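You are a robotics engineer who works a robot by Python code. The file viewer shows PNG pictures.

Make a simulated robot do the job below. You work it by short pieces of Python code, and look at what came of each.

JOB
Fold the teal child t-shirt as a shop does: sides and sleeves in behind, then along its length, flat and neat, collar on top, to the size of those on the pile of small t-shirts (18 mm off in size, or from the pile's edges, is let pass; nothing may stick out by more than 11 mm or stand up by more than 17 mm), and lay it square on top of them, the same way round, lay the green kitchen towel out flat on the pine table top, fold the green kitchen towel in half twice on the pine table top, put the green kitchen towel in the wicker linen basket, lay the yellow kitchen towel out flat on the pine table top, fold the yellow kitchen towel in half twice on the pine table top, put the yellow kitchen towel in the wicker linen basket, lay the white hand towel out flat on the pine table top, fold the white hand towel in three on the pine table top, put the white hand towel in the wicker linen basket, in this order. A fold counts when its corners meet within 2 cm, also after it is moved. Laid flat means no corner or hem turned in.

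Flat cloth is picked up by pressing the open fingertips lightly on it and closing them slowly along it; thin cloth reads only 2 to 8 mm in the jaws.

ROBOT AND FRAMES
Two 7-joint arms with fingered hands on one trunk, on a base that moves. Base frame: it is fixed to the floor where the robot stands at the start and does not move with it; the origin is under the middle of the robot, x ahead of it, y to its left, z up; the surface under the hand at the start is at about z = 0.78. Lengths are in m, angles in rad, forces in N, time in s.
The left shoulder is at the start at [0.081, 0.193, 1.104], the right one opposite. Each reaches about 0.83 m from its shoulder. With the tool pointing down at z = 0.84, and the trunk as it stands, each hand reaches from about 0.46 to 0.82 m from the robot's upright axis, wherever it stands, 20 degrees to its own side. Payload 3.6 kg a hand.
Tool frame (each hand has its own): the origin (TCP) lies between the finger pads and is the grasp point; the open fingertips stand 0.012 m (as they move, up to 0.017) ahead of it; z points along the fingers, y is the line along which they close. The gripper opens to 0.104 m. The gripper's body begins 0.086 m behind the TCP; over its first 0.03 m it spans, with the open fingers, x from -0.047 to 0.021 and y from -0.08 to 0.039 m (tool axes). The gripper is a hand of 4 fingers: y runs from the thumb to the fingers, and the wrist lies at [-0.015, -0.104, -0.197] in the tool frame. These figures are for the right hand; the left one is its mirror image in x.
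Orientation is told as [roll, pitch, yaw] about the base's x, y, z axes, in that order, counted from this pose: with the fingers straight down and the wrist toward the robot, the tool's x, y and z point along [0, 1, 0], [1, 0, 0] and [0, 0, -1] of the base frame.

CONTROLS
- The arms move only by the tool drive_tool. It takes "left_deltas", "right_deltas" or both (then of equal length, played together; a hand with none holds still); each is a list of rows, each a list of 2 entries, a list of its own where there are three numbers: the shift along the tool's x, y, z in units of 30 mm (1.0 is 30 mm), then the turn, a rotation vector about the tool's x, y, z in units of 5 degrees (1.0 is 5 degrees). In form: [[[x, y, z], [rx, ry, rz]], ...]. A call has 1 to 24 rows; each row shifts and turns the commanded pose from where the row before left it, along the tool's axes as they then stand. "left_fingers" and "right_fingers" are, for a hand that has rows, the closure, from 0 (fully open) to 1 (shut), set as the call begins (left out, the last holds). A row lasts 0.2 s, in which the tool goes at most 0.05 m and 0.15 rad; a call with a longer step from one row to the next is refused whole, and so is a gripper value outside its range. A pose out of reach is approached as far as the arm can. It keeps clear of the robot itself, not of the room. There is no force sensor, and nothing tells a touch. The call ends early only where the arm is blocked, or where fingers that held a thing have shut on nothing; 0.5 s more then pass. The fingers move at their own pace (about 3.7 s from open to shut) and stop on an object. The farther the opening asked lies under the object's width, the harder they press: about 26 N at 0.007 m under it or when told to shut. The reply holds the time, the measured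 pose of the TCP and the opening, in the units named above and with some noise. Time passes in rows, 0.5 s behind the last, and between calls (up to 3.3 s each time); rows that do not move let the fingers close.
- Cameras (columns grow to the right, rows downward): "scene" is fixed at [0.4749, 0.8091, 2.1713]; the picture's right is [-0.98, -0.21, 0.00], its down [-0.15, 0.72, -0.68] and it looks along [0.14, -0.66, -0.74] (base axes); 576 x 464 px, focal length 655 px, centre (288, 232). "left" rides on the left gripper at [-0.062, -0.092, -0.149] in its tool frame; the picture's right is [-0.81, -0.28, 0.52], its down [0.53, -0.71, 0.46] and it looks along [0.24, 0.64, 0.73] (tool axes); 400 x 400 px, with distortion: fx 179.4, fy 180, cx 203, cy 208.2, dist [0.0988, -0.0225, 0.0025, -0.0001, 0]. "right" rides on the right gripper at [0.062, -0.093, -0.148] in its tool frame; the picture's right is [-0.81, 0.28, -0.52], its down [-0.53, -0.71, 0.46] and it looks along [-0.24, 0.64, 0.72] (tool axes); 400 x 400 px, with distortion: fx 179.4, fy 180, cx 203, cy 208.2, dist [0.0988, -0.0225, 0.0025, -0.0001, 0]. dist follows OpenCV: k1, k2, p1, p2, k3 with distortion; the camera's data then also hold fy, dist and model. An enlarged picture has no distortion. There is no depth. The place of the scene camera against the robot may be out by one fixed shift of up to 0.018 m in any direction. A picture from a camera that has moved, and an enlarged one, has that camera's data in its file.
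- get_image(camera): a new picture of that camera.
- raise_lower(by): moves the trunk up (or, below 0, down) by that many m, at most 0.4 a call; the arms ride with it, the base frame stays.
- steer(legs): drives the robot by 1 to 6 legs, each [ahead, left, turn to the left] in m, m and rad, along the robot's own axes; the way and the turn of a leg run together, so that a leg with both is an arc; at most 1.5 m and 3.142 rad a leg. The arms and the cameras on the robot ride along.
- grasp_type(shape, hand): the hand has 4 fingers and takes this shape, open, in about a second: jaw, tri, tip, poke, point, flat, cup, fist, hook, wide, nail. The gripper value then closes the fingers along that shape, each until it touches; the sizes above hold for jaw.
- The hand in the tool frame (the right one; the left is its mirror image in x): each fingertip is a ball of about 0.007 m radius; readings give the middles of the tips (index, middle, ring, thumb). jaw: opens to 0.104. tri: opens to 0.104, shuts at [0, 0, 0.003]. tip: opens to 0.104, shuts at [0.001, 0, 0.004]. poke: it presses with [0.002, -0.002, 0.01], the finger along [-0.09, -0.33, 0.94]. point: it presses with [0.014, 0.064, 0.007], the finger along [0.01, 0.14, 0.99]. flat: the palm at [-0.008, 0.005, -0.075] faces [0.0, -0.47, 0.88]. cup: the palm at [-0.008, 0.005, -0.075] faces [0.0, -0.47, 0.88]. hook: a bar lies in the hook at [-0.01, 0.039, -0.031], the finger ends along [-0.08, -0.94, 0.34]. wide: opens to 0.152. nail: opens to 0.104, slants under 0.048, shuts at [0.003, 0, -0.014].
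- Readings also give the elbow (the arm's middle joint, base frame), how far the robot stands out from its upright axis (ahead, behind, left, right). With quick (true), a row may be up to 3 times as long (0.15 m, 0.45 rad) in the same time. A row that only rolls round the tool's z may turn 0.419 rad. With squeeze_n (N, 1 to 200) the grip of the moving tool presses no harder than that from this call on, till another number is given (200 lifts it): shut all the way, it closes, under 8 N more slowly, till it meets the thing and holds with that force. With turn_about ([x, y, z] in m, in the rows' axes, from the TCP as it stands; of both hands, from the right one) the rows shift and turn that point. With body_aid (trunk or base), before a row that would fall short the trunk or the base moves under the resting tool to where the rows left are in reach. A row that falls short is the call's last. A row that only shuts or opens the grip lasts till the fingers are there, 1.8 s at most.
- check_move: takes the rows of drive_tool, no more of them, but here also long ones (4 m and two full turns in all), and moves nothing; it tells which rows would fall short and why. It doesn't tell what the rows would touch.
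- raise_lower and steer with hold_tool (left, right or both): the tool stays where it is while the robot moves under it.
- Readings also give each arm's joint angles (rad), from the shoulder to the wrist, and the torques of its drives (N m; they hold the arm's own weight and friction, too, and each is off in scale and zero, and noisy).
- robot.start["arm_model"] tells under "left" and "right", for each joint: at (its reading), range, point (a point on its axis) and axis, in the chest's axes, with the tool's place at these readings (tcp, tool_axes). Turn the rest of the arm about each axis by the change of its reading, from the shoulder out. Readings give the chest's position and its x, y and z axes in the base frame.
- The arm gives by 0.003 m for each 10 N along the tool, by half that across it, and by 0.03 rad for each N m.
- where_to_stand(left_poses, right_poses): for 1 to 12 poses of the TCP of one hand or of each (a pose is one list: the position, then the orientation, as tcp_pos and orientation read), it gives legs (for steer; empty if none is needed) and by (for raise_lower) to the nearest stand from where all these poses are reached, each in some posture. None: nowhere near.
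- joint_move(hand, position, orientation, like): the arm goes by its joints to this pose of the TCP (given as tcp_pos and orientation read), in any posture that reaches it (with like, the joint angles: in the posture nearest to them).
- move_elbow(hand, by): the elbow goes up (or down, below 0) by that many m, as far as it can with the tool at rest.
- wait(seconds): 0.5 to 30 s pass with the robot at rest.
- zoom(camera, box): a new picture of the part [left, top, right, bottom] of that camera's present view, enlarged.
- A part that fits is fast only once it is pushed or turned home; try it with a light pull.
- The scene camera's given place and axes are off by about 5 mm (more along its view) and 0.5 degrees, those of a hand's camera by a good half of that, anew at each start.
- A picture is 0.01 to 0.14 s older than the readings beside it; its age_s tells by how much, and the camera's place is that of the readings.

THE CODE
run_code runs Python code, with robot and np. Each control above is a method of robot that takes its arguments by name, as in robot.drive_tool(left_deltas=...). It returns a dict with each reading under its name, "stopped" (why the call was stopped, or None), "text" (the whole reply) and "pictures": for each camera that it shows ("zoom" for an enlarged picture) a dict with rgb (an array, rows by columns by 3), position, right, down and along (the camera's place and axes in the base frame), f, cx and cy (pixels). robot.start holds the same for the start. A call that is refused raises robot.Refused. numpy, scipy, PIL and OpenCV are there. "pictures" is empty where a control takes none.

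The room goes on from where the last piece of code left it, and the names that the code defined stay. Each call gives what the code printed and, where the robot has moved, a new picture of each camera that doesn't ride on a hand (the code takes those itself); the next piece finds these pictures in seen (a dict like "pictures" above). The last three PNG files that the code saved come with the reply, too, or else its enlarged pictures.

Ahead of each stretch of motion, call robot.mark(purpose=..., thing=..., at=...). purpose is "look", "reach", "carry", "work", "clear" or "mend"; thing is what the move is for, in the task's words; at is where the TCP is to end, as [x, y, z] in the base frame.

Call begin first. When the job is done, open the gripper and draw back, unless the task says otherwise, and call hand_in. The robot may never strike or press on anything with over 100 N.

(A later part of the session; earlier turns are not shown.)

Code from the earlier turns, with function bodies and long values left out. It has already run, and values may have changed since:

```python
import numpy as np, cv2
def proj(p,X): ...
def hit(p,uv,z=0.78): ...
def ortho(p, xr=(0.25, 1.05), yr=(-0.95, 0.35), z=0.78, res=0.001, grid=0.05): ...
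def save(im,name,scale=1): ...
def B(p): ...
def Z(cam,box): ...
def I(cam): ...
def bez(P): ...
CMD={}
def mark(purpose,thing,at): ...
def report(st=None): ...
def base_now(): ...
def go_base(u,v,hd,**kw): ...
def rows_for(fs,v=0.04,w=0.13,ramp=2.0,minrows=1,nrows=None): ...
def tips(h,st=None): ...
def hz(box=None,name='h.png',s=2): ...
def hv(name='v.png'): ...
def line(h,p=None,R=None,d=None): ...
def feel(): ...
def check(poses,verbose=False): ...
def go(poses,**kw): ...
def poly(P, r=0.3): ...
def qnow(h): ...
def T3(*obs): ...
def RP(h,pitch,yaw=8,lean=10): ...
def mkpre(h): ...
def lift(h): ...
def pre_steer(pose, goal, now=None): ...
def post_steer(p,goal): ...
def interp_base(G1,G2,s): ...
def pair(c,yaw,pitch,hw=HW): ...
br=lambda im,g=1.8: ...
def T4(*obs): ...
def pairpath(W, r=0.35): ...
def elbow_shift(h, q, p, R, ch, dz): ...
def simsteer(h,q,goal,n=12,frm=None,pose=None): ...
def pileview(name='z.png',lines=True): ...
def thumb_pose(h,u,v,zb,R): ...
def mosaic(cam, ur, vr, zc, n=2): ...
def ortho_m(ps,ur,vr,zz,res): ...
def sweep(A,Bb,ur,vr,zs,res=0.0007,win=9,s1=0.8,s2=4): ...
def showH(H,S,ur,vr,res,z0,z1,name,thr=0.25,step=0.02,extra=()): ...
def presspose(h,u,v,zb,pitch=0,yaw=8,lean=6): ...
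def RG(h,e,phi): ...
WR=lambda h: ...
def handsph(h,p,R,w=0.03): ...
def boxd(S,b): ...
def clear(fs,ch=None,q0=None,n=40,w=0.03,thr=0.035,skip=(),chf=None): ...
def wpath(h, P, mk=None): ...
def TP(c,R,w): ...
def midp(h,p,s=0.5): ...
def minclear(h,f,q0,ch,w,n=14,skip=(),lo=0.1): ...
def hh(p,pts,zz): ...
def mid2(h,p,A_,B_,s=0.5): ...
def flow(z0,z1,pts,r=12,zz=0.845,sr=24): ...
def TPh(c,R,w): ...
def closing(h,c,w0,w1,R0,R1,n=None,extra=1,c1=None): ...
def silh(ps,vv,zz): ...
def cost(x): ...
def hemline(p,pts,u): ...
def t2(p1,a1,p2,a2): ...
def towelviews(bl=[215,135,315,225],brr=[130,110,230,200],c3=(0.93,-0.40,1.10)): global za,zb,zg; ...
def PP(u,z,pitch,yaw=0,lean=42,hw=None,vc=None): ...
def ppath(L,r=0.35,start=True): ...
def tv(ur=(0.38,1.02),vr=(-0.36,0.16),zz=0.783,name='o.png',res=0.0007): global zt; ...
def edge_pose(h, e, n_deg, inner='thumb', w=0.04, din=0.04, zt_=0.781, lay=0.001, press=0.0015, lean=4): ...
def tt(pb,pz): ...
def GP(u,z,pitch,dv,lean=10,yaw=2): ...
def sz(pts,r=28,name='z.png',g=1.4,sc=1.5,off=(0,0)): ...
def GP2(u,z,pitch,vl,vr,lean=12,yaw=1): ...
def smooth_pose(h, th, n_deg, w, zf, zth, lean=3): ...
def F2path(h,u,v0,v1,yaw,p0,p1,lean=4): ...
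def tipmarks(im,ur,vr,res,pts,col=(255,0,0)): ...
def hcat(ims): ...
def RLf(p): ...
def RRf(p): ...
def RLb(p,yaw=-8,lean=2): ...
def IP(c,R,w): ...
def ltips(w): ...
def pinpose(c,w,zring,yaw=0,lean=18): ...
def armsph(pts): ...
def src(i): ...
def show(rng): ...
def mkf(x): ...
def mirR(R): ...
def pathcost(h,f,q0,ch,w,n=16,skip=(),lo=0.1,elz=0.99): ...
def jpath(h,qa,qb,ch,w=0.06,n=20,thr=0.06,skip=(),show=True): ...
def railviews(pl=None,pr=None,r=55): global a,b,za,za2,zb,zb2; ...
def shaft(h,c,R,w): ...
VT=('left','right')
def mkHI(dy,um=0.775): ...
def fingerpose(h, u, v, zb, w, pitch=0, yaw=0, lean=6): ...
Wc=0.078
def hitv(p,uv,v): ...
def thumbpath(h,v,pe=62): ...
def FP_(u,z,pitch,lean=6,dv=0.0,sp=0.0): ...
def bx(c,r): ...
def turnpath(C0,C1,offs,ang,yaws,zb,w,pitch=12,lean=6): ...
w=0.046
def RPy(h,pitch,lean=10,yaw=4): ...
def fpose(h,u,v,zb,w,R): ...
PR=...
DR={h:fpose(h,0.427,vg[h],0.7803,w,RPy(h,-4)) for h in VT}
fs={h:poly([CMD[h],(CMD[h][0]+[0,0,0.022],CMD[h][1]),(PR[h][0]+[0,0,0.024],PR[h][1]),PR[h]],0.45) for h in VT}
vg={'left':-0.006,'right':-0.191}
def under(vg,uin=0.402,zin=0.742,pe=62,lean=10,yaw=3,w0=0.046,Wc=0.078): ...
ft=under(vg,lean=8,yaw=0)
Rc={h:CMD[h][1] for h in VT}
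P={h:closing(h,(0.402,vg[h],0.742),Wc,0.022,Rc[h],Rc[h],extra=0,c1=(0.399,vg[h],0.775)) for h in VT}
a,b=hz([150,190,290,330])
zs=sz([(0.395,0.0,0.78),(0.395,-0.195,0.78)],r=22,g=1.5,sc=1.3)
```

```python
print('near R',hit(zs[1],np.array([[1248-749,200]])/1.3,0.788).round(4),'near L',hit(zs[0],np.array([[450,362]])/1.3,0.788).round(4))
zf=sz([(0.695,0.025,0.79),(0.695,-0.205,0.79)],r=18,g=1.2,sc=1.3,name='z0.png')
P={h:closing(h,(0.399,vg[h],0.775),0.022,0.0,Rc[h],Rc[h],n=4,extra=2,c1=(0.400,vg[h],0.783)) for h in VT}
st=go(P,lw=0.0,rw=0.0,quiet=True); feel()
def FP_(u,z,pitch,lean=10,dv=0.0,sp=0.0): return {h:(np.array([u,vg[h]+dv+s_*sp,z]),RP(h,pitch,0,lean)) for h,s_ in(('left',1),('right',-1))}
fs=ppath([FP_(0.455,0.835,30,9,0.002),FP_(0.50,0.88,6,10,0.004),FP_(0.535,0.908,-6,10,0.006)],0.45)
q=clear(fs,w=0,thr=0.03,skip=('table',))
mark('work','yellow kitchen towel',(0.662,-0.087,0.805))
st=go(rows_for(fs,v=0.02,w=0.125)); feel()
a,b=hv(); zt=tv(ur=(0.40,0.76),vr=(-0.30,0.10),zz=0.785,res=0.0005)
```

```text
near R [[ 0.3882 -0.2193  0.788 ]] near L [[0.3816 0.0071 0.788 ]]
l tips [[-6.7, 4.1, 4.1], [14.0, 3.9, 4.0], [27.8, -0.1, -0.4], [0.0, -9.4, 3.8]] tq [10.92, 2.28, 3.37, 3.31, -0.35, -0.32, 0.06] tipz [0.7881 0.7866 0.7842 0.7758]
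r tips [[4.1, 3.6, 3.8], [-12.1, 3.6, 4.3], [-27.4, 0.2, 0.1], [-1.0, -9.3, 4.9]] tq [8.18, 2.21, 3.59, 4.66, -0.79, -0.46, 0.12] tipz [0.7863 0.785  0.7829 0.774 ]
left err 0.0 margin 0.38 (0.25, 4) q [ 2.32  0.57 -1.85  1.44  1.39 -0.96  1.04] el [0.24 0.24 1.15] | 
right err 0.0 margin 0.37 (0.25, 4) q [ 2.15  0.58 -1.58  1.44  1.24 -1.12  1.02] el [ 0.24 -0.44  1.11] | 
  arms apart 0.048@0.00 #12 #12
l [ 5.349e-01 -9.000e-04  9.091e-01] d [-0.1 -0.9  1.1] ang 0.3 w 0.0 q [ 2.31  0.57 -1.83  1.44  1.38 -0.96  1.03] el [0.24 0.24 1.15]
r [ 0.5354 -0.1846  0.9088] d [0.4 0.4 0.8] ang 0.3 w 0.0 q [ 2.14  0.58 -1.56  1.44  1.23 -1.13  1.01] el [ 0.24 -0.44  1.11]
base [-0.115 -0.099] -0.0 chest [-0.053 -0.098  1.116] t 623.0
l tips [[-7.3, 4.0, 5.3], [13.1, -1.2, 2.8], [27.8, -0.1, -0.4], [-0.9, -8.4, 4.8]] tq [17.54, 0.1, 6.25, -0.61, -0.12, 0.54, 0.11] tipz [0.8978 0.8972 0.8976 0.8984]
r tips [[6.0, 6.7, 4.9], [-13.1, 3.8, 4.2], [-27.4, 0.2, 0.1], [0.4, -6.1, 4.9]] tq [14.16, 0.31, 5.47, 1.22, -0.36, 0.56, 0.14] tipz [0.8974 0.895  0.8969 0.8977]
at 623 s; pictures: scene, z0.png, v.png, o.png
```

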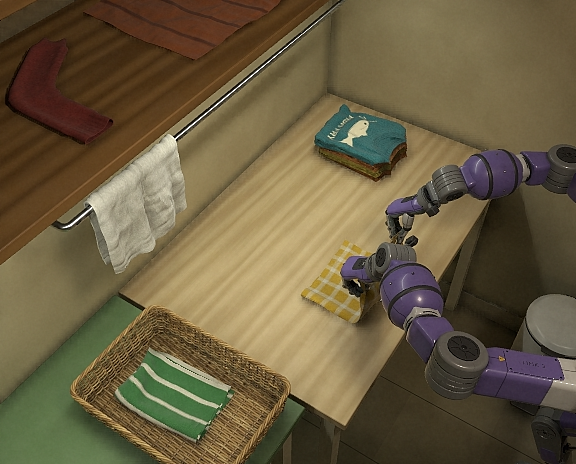

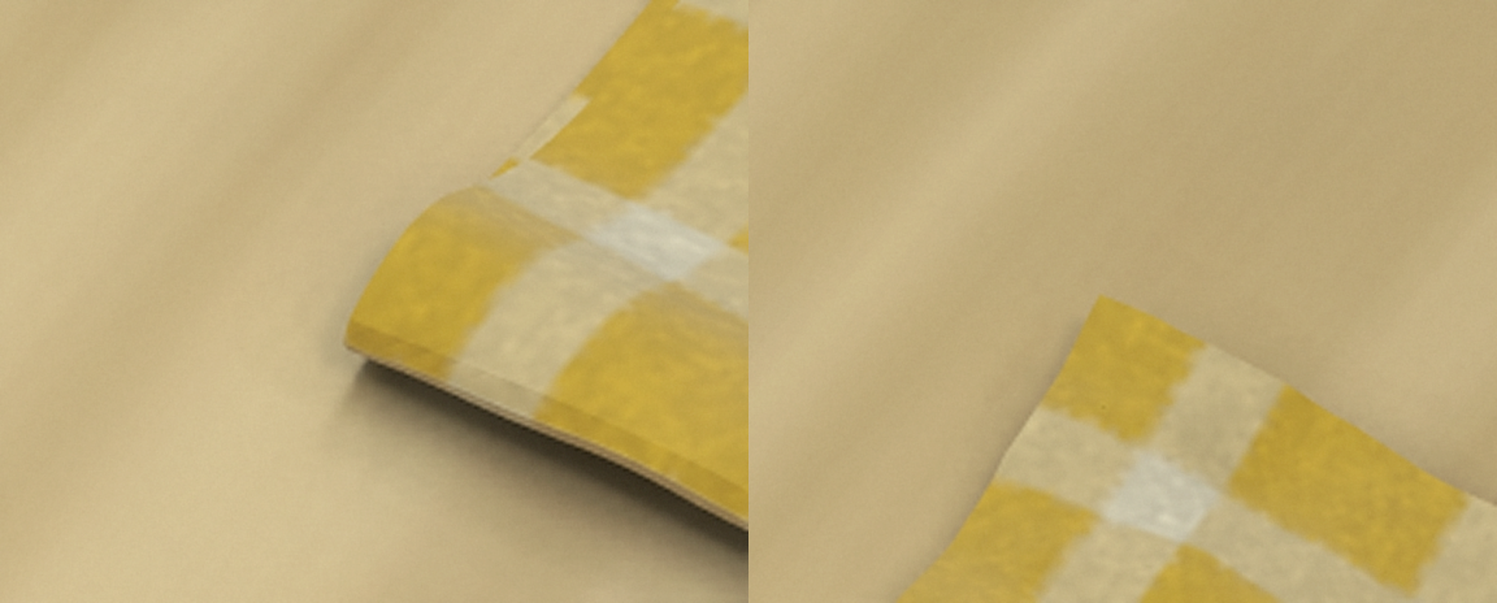

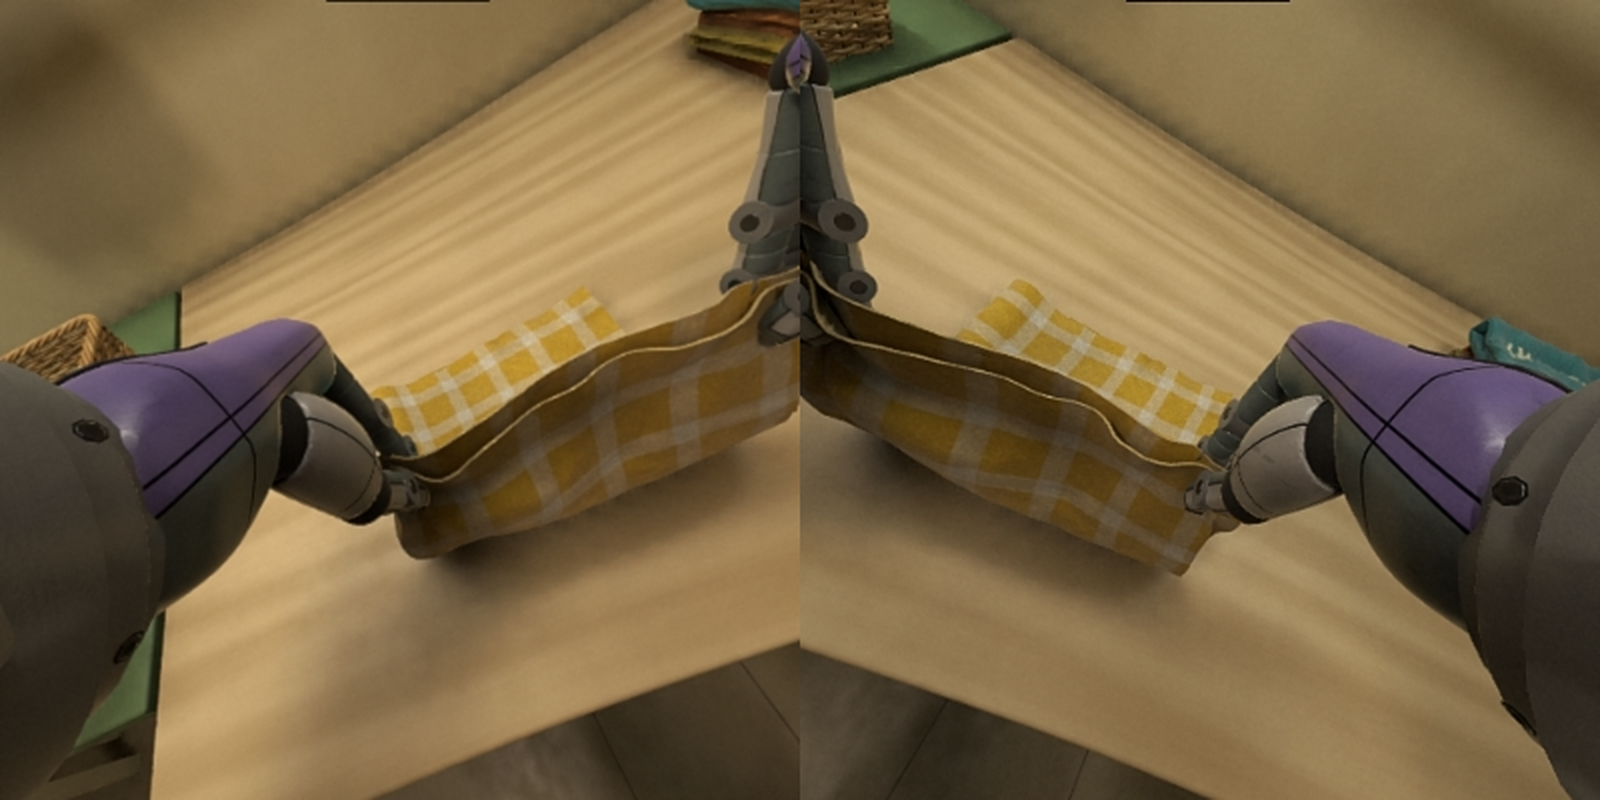

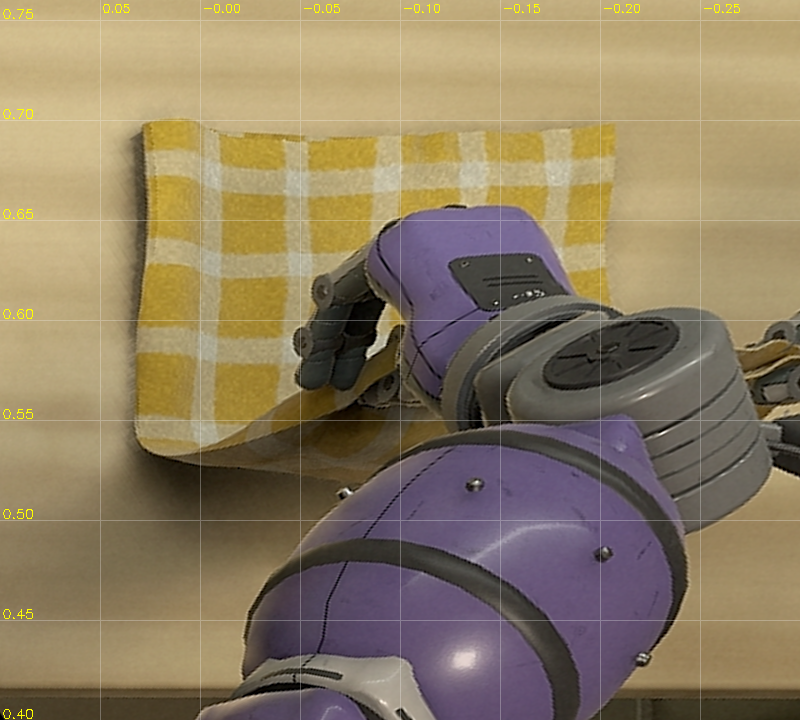

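```python
st=go_base(0.02,-0.092,0,hold_tool='both'); print(st.get('stopped'))
fs=ppath([FP_(0.565,0.89,-12,10,0.009,0.001),FP_(0.645,0.812,-23,10,0.014,0.0015)],0.4)
q=clear(fs,w=0,thr=0.03,skip=('table',))
st=go(rows_for(fs,v=0.02,w=0.125)); feel()
a,b=hz([150,150,310,310]); save(br(np.hstack([a['rgb'],b['rgb']]),1.3),'h.png',2)
zt=tv(ur=(0.48,0.76),vr=(-0.28,0.08),zz=0.788,res=0.0004)
a=I('left'); b=I('right')
oa=ortho(a,(0.54,0.74),(-0.26,0.08),0.789,0.0004,0.02); ob=ortho(b,(0.54,0.74),(-0.26,0.08),0.789,0.0004,0.02); save(br(np.vstack([oa,ob]),1.3),'h2.png',1.2)
```

```text
l [ 5.348e-01 -4.000e-04  9.085e-01] d [0. 0. 0.] ang 0.0 w 0.0 q [ 2.41  0.8  -1.89  2.07  1.16 -1.09  1.48] el [0.33 0.31 1.16]
r [ 0.5357 -0.1848  0.9085] d [0. 0. 0.] ang 0.0 w 0.0 q [ 2.17  0.85 -1.6   2.08  1.11 -1.25  1.38] el [ 0.33 -0.5   1.11]
base [ 0.018 -0.092] 0.2 chest [ 0.082 -0.091  1.116] t 626.5
None
left err 0.0 margin 0.44 (0.0, 4) q [ 2.14  0.46 -1.85  1.17  1.62 -1.04  0.81] el [0.39 0.22 1.1 ] | 
right err 0.0 margin 0.44 (0.0, 4) q [ 2.01  0.46 -1.61  1.17  1.44 -1.16  0.83] el [ 0.39 -0.39  1.07] | 
  arms apart 0.059@0.00 #12 #12
l [0.6448 0.0097 0.8114] d [-0.2  0.2 -0.6] ang 0.1 w 0.0 q [ 2.13  0.46 -1.84  1.16  1.62 -1.04  0.8 ] el [0.39 0.22 1.1 ]
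r [ 0.6449 -0.178   0.8115] d [-0.1  0.5 -0.5] ang 0.4 w 0.0 q [ 2.    0.46 -1.6   1.18  1.43 -1.16  0.83] el [ 0.39 -0.4   1.07]
base [ 0.018 -0.092] 0.2 chest [ 0.082 -0.091  1.117] t 629.3
l tips [[-7.1, 5.3, 5.4], [13.1, -1.2, 2.8], [27.8, -0.1, -0.4], [-2.0, -6.6, 4.7]] tq [18.37, -0.26, 5.75, -0.7, 0.17, 0.42, 0.03] tipz [0.7986 0.8002 0.8003 0.8031]
r tips [[5.9, 7.2, 5.2], [-13.1, 3.8, 4.2], [-27.4, 0.2, 0.1], [-0.7, -5.0, 3.8]] tq [15.62, 0.7, 4.72, 1.52, -0.13, 0.39, 0.12] tipz [0.798  0.7971 0.7999 0.8029]
at 630 s; pictures: scene, h.png, o.png, h2.png
```

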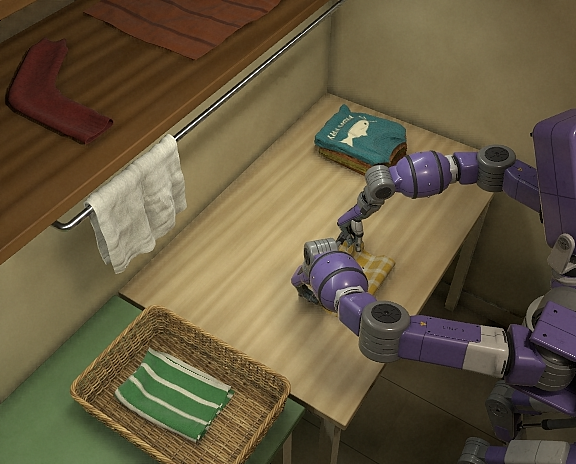

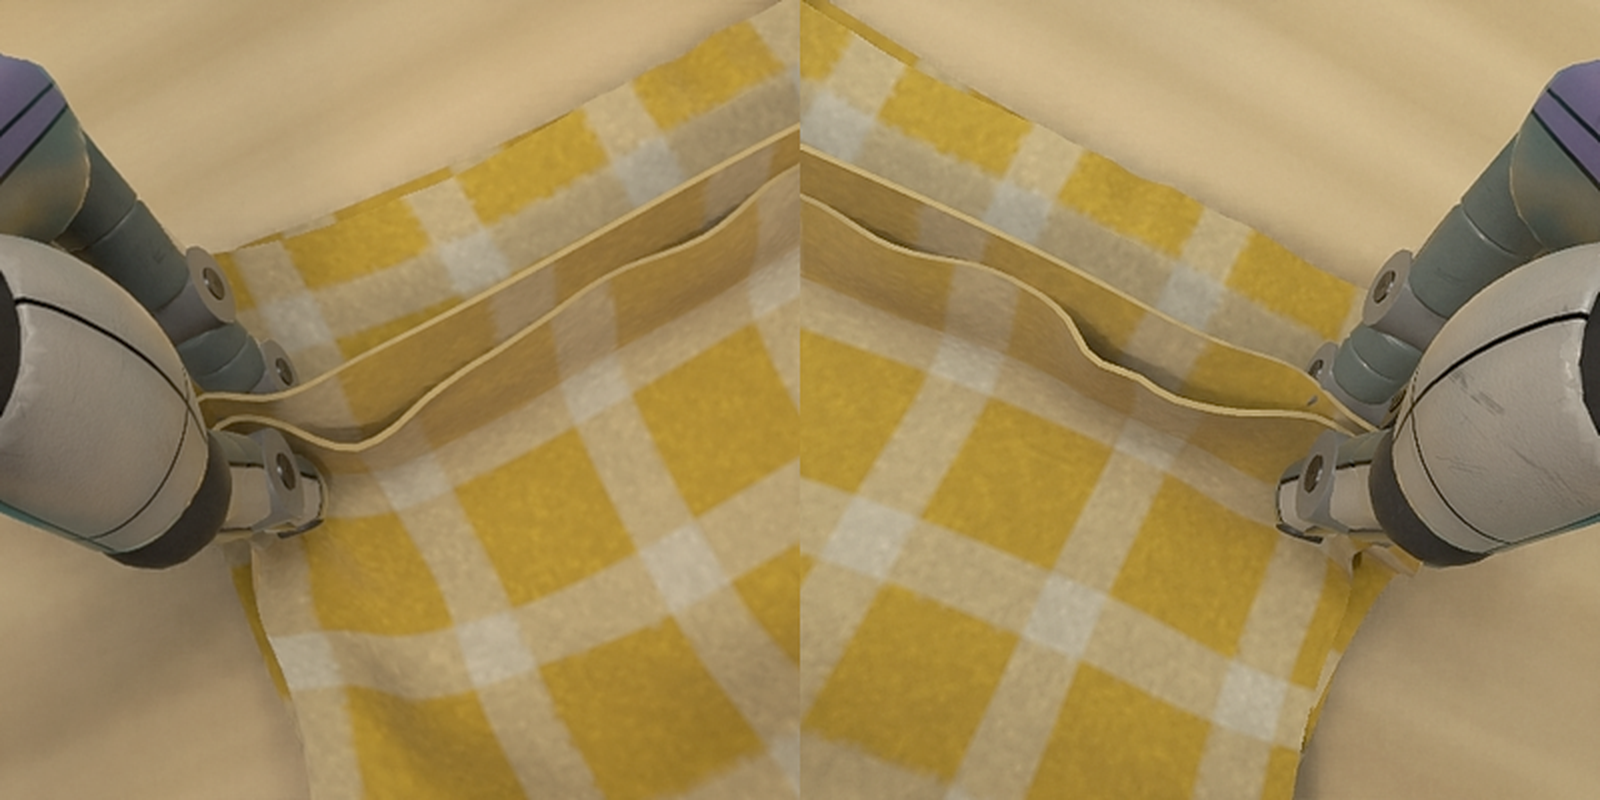

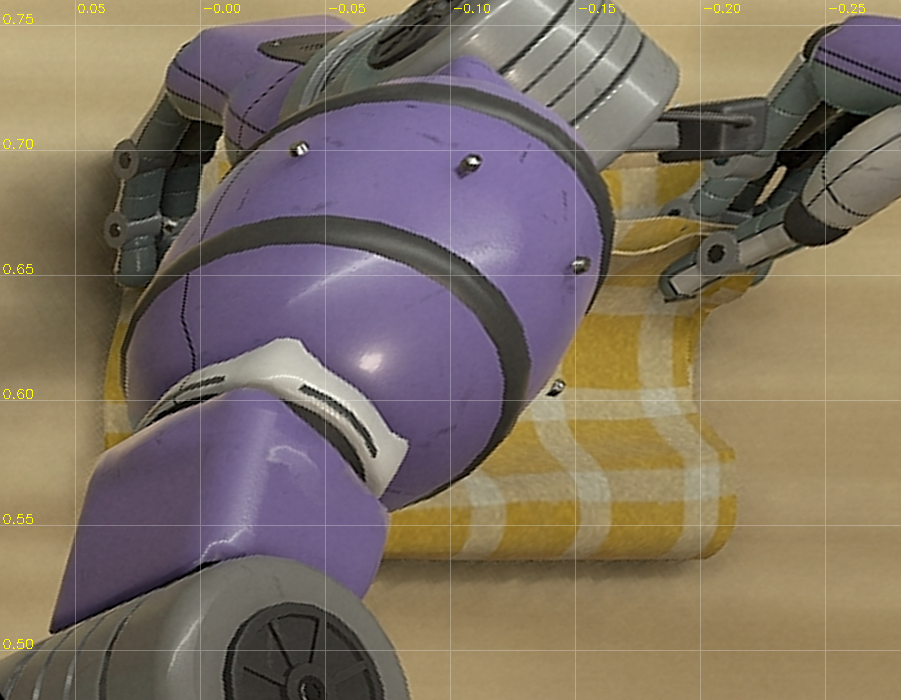

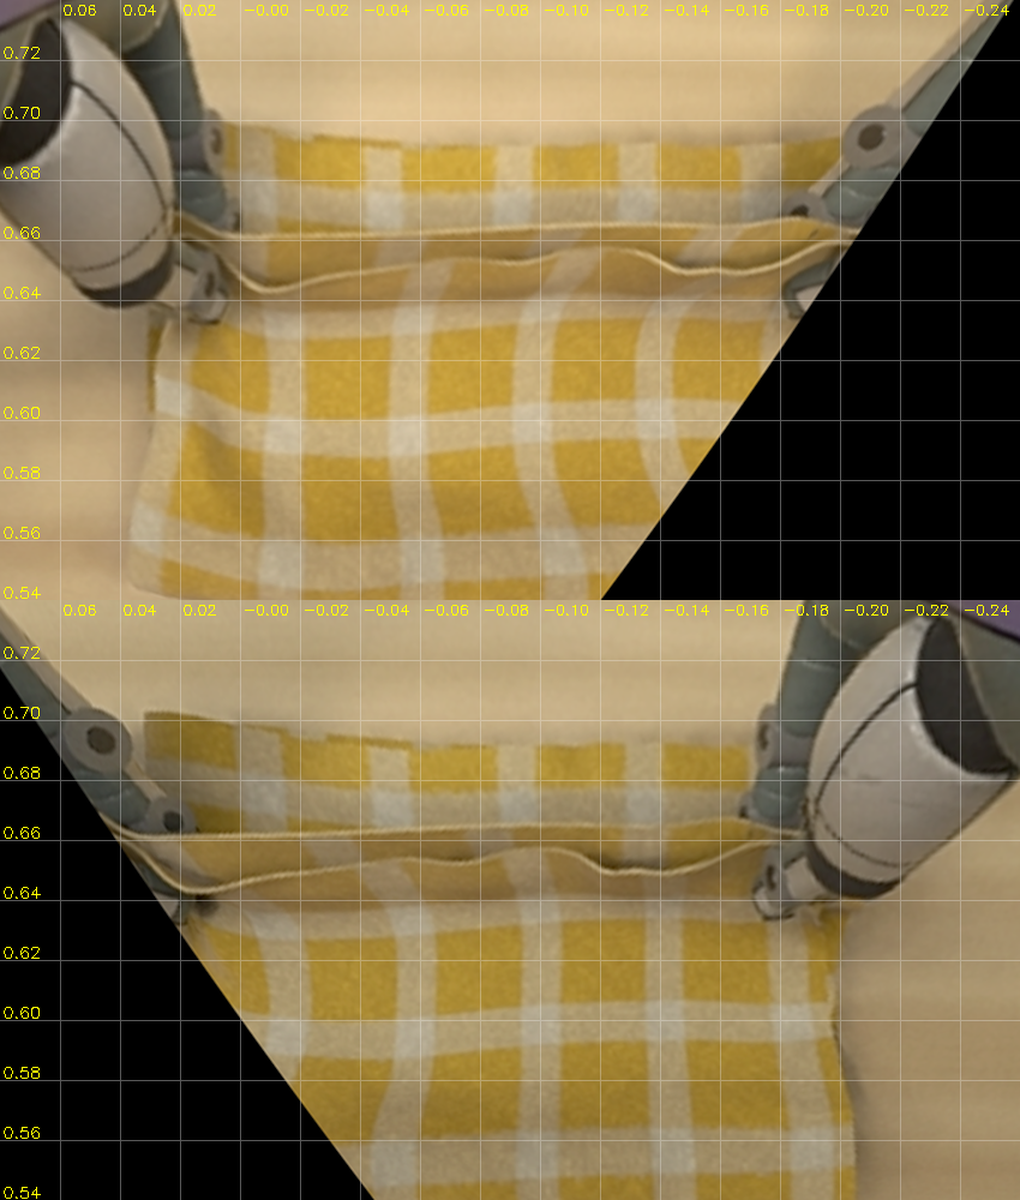

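```python
import inspect
print(base_now())
report()
```

```text
[ 0.01787155 -0.09167937  0.24515314]
l [0.6448 0.0097 0.8114] d [-0.2  0.2 -0.6] ang 0.1 w 0.0 q [ 2.13  0.46 -1.84  1.16  1.62 -1.04  0.8 ] el [0.39 0.22 1.1 ]
r [ 0.6449 -0.178   0.8115] d [-0.1  0.5 -0.5] ang 0.4 w 0.0 q [ 2.    0.46 -1.6   1.18  1.43 -1.16  0.83] el [ 0.39 -0.4   1.07]
base [ 0.018 -0.092] 0.2 chest [ 0.082 -0.091  1.117] t 629.3
at 630 s; pictures: none, as the robot has not moved
```

```python
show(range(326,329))
fs=ppath([FP_(0.661,0.805,-24,10,0.013,0.0015)],0.4)
mark('work','yellow kitchen towel',(0.661,-0.085,0.805))
st=go(rows_for(fs,v=0.01,w=0.125)); feel()
a=I('left'); b=I('right')
oa=ortho(a,(0.54,0.74),(-0.26,0.08),0.789,0.0004,0.02); ob=ortho(b,(0.54,0.74),(-0.26,0.08),0.789,0.0004,0.02); save(br(np.vstack([oa,ob]),1.3),'h2.png',1.2)
tv((0.45,0.80),(-0.30,0.12),0.79)
```

```text
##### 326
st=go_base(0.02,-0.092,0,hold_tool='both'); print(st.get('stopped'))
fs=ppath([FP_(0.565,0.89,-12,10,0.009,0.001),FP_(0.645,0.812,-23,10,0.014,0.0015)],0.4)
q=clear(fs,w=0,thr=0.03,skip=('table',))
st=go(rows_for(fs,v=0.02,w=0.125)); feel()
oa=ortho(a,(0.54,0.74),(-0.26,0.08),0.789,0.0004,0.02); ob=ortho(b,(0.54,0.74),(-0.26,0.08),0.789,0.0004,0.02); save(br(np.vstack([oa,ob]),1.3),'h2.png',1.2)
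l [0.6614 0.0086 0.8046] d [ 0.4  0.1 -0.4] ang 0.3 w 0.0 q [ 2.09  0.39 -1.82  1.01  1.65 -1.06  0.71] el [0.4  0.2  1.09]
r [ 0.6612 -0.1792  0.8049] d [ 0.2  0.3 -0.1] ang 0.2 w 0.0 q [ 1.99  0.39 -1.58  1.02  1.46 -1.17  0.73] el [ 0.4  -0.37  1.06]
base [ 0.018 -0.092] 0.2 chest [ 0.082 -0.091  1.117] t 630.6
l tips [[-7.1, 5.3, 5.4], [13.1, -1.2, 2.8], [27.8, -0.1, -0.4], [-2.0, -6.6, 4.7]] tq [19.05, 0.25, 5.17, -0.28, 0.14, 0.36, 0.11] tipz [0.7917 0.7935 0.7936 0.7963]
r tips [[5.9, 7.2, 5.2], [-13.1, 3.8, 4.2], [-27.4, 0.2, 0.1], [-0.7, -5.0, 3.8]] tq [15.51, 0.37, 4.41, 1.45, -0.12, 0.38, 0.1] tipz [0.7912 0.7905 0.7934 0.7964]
at 631 s; pictures: scene, h2.png, o.png
```

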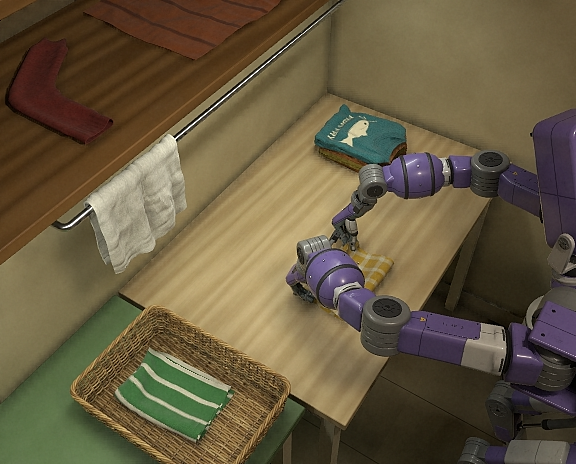

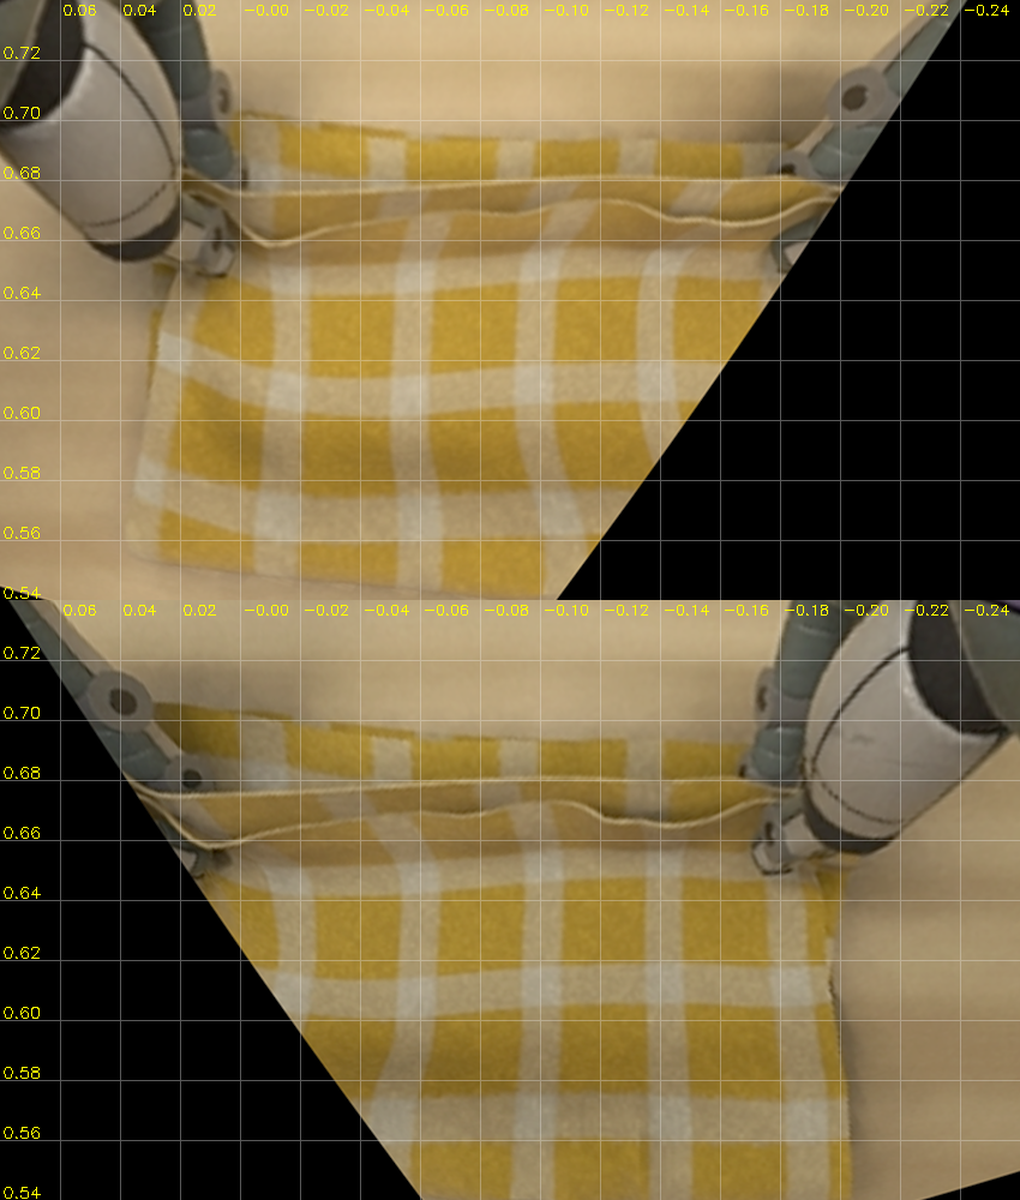

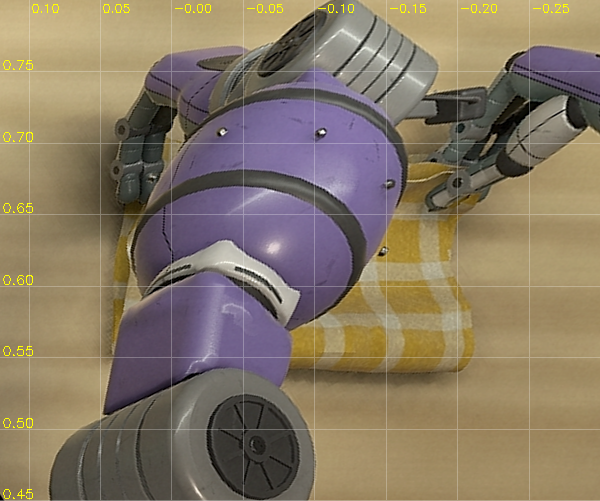

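```python
th={h:CMD[h][0]+CMD[h][1]@np.array([0,-0.0078,0.003]) for h in VT}; print(th)
mark('clear','yellow kitchen towel',(0.685,-0.085,0.815))
dd={'left':[0.004,0,0.003],'right':[0.003,0,0.003]}
P={h:closing(h,th[h],0.0,0.046,CMD[h][1],RP(h,12,0,10),n=8,extra=1,c1=th[h]+dd[h]) for h in VT}
st=go(P,lw=0.046,rw=0.046); feel()
a=I('left'); b=I('right')
oa=ortho(a,(0.54,0.74),(-0.26,0.08),0.789,0.0004,0.02); ob=ortho(b,(0.54,0.74),(-0.26,0.08),0.789,0.0004,0.02); save(br(np.vstack([oa,ob]),1.3),'h2.png',1.2)
tv((0.45,0.80),(-0.30,0.12),0.79)
```

```text
{'left': array([0.65267267, 0.00797906, 0.80547355]), 'right': array([ 0.65267267, -0.17897906,  0.80547355])}
l [0.6865 0.0087 0.8181] d [0.3 0.2 0.3] ang 0.1 w 0.0456 q [ 2.1   0.62 -1.9   1.58  0.62 -0.75  1.55] el [0.37 0.26 1.08]
r [ 0.6849 -0.1794  0.8177] d [-0.3  0.1 -0.1] ang 0.4 w 0.046 q [ 1.94  0.64 -1.67  1.59  0.6  -0.86  1.41] el [ 0.36 -0.44  1.05]
base [ 0.018 -0.092] 0.2 chest [ 0.082 -0.091  1.115] t 632.9
l tips [[-6.6, 30.0, 4.1], [11.8, 29.9, 4.1], [28.5, 30.9, 0.1], [0.2, -31.1, 3.4]] tq [16.43, 0.62, 6.55, 0.24, -0.26, 0.24, 0.07] tipz [0.8145 0.8114 0.8126 0.8013]
r tips [[5.7, 29.8, 4.6], [-10.8, 30.8, 3.9], [-27.6, 28.7, 0.3], [0.0, -30.7, 3.6]] tq [13.61, 0.03, 5.61, 1.49, -0.42, 0.38, 0.08] tipz [0.8133 0.8113 0.8114 0.801 ]
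at 633 s; pictures: scene, h2.png, o.png
```

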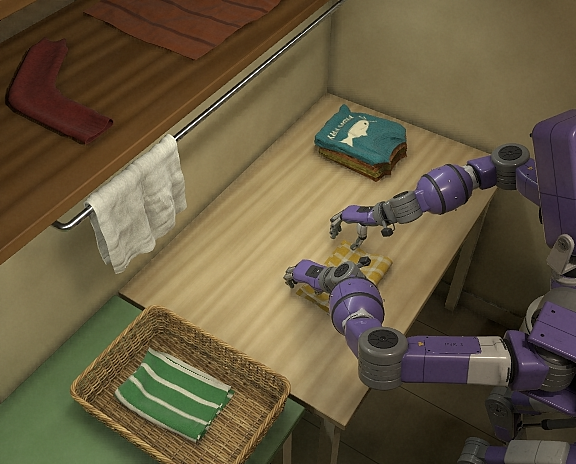

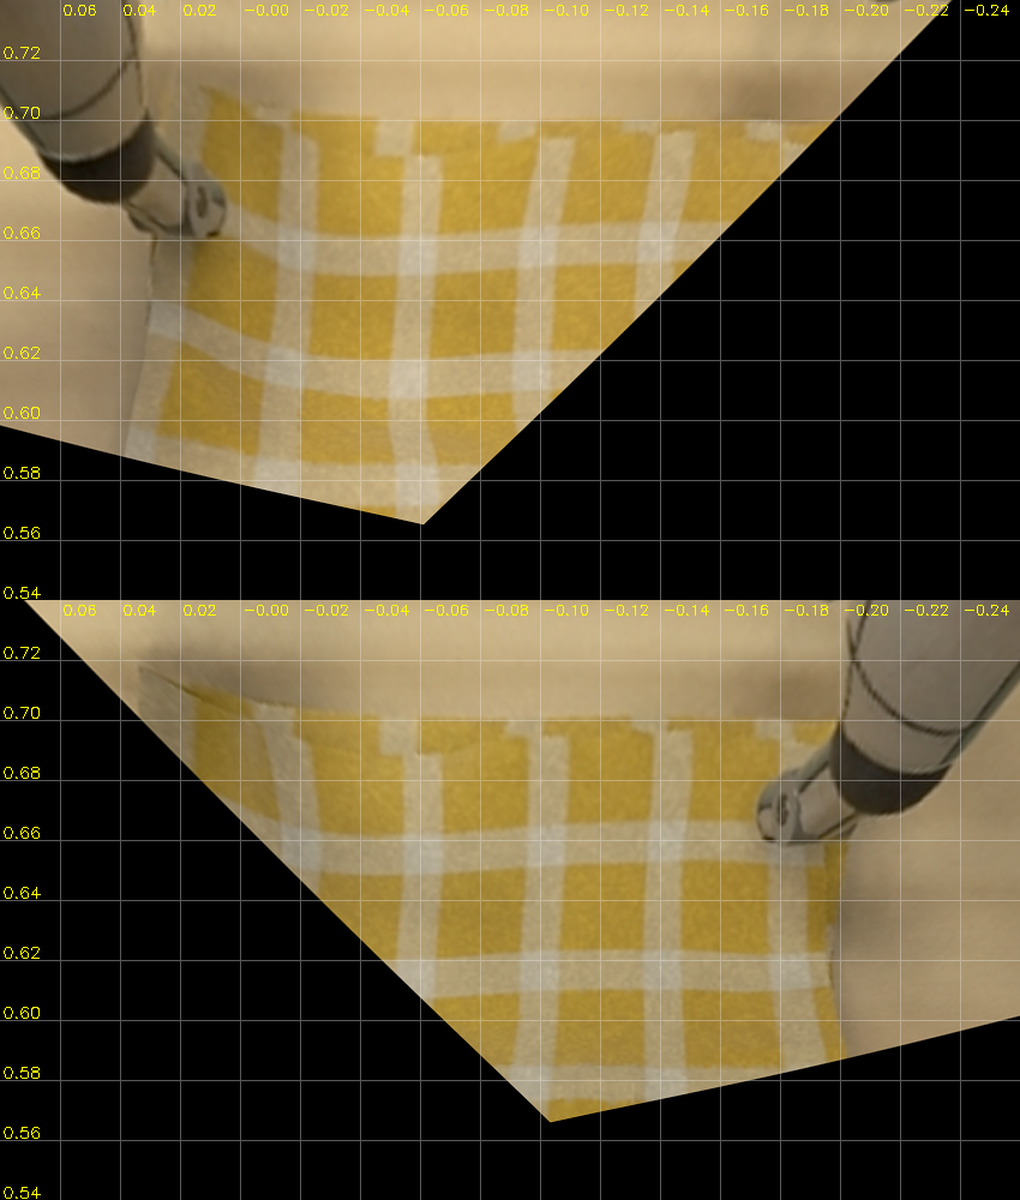

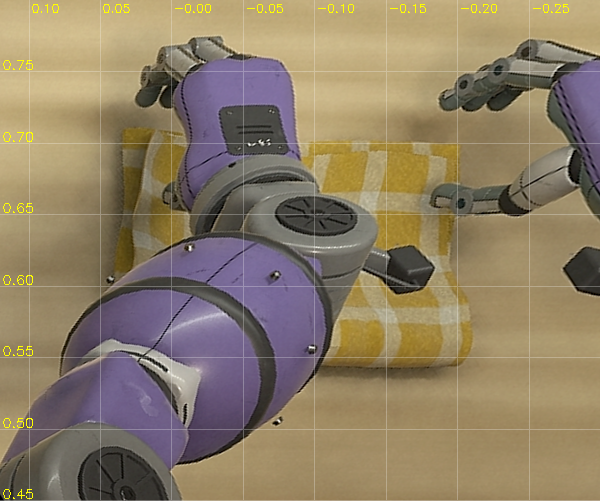

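```python
zs=sz([(0.697,-0.20,0.79),(0.70,0.03,0.79)],r=18,g=1.2,sc=1.3,name='z0.png')
p=Z('right',bx(proj(b,B(np.array([0.697,-0.195,0.79]))) if False else (200,200),200)) if False else None
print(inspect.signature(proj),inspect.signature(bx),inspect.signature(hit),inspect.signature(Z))
print(proj(b,np.array([0.697,-0.195,0.79])))
hv()
```

```text
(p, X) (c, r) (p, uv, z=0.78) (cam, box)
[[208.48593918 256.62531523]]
at 633 s; pictures: z0.png, v.png
```

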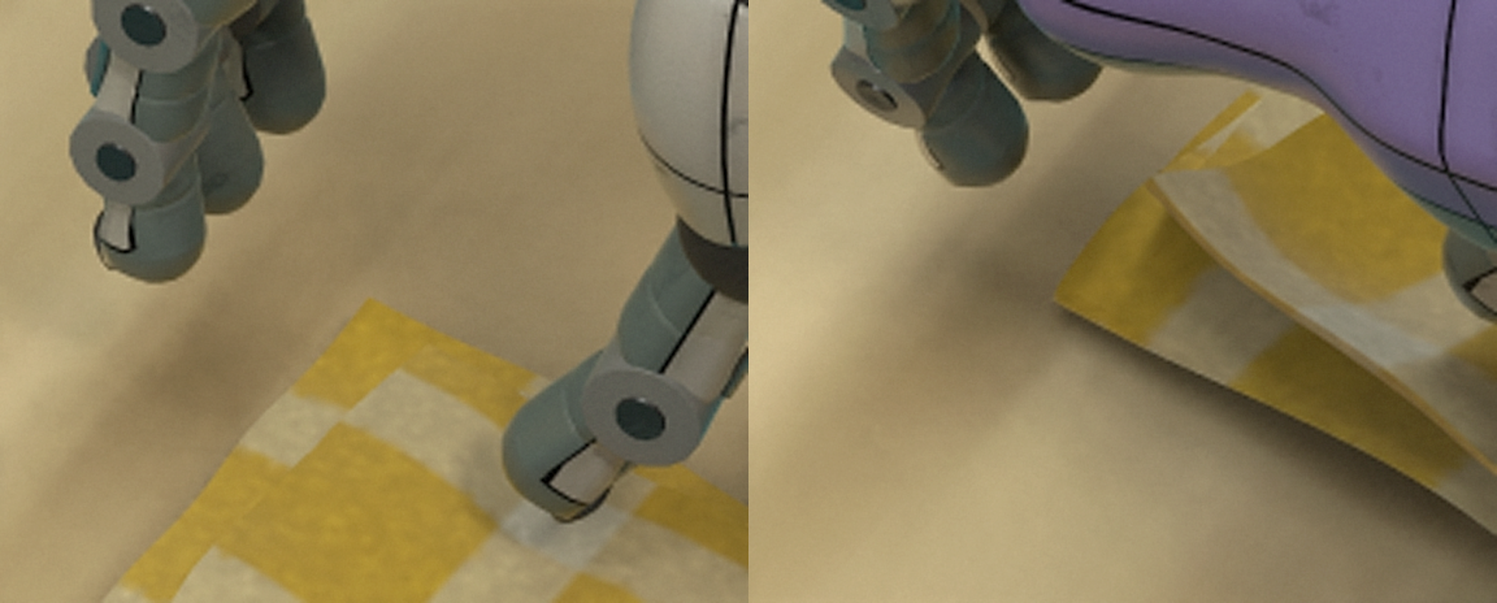

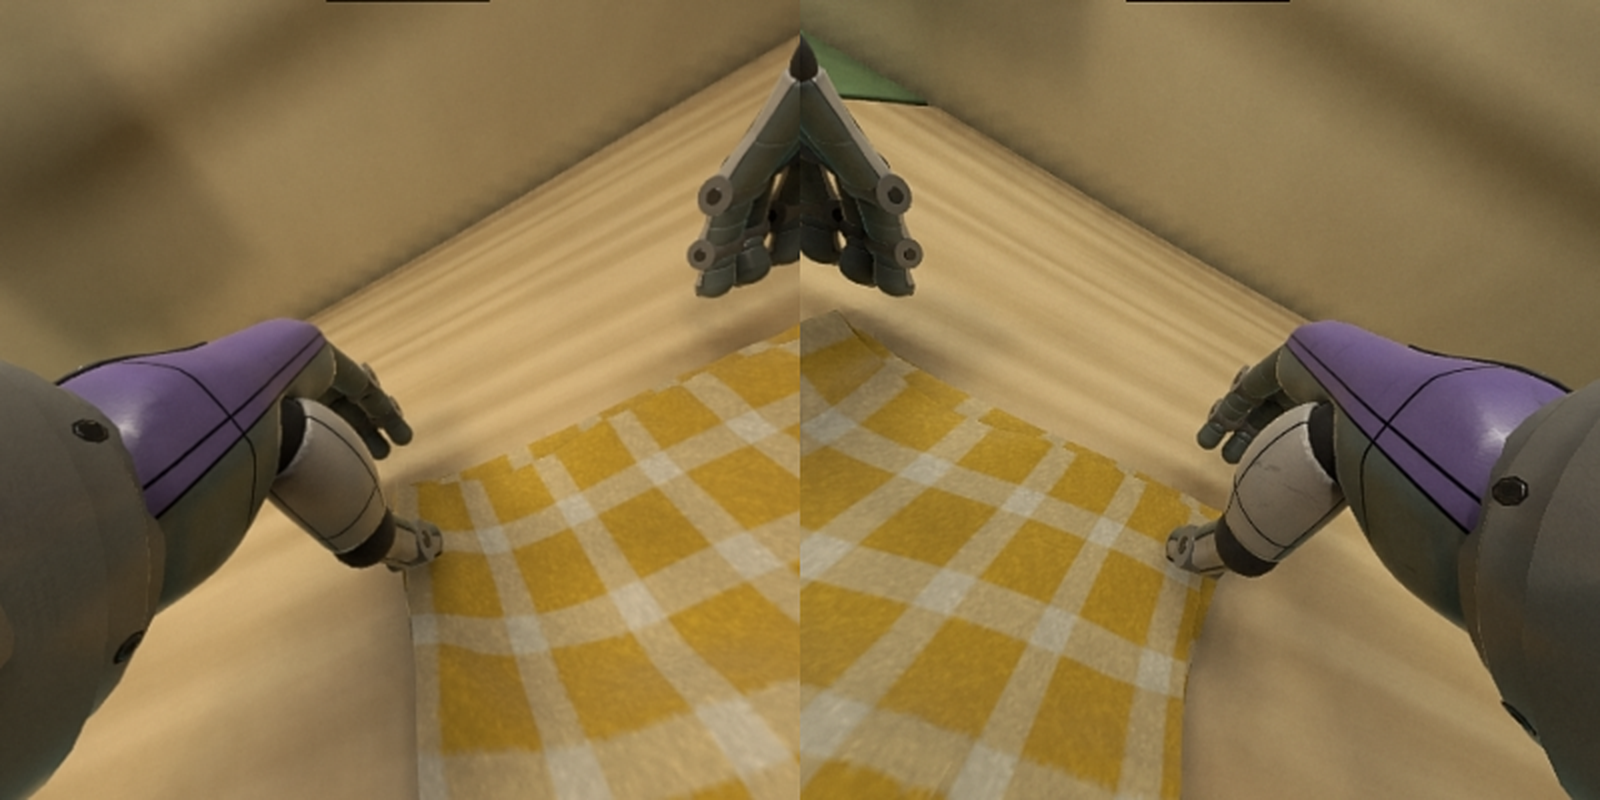

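```python
s=I('scene')
c=proj(s,np.array([0.69,-0.195,0.79]))[0]
p=Z('scene',bx(c,24)); o1=ortho(p,(0.66,0.73),(-0.235,-0.155),0.789,0.00015,0.01)
c=proj(b,np.array([0.695,-0.195,0.79]))[0]
p2=Z('right',bx(c,35)); o2=ortho(p2,(0.66,0.73),(-0.235,-0.155),0.789,0.00015,0.01)
save(br(np.hstack([o1,o2]),1.3),'z1.png',1.3)
tv((0.50,0.76),(-0.26,0.08),0.79,res=0.0004)
```

```text
at 633 s; pictures: z1.png, o.png
```

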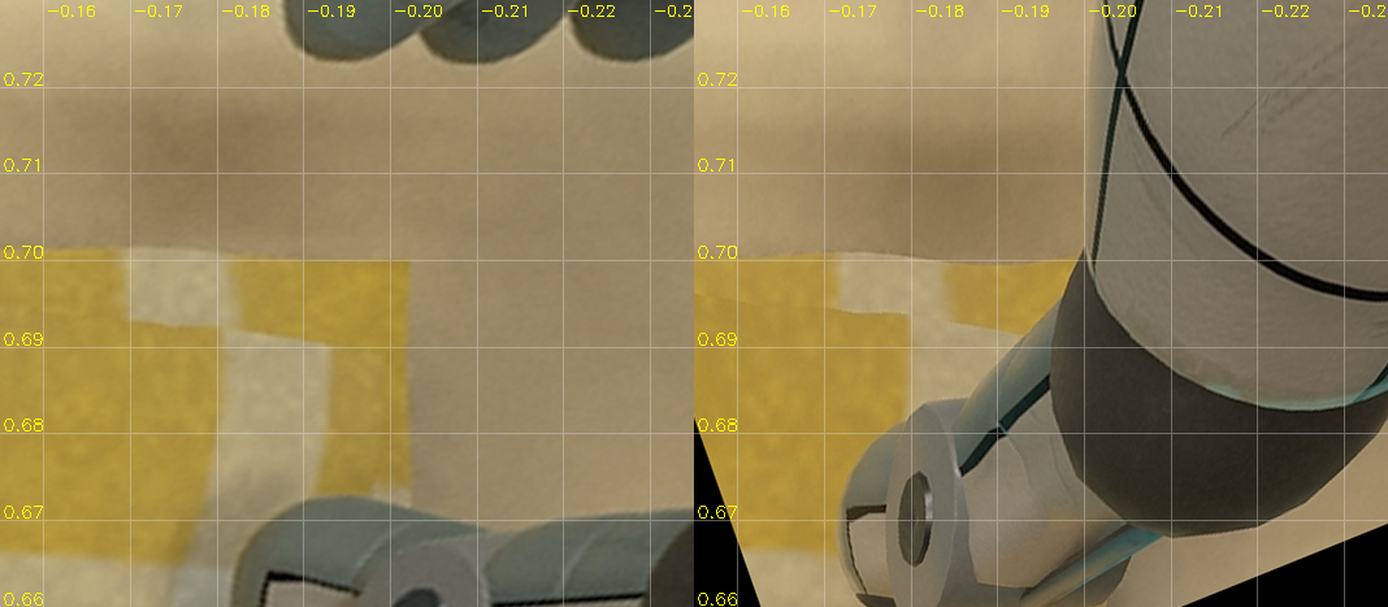

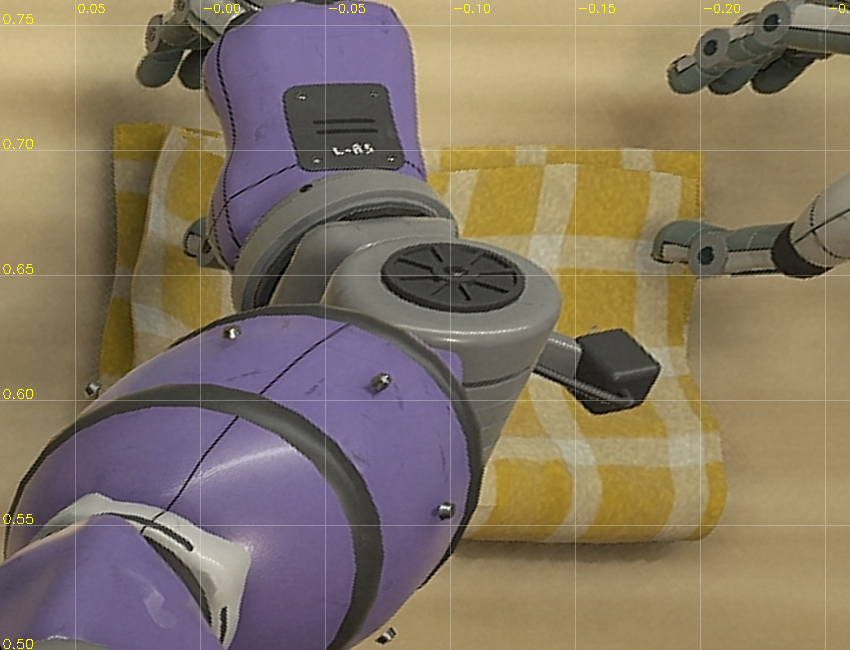

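```python
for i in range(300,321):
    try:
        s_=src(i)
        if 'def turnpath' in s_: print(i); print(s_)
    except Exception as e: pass
C0=np.array([0.622,-0.082]); C1=np.array([0.502,-0.092])
ftn=turnpath(C0,C1,{'left':(-0.045,0.08),'right':(0.048,-0.070)},-90,{'left':(16,-14),'right':(22,-4)},0.7835,0.046,pitch=9,lean=12)
S={h:ftn[h](0) for h in VT}
for h in VT: print(h,S[h][0].round(3),ftn[h](1)[0].round(3))
fa={h:bez([CMD[h],(CMD[h][0]+[0,0,0.018],CMD[h][1]),(S[h][0]+[0,0,0.04],S[h][1]),S[h]]) for h in VT}
q=clear(fa,w=0.046,skip=('table',)); q=clear(ftn,q0=q,w=0.046,skip=('table',))
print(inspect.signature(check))
```

```text
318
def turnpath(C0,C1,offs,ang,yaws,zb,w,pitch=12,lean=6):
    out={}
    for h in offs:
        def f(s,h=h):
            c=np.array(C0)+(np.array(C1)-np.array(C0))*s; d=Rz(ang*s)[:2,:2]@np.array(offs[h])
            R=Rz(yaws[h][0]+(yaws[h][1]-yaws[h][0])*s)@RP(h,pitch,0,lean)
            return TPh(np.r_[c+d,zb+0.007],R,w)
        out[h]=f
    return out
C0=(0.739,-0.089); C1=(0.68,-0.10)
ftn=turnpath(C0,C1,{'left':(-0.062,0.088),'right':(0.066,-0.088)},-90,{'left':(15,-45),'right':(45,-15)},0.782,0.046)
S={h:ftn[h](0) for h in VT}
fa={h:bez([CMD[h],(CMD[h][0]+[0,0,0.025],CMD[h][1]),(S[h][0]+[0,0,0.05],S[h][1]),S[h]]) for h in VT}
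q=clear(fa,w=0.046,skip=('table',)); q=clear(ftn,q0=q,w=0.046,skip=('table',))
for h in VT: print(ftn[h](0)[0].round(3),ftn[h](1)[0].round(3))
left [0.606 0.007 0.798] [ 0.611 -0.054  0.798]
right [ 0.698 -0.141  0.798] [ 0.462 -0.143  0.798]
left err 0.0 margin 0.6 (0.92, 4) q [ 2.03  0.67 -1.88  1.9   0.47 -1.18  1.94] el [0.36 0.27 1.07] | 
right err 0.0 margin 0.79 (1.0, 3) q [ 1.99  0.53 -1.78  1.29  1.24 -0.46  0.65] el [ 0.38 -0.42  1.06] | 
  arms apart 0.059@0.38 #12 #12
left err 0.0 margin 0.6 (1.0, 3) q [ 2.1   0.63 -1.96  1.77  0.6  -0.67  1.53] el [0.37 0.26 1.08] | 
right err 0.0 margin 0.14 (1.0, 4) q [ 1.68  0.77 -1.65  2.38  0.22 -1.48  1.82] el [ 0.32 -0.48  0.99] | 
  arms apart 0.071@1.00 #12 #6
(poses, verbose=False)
at 633 s; pictures: none, as the robot has not moved
```

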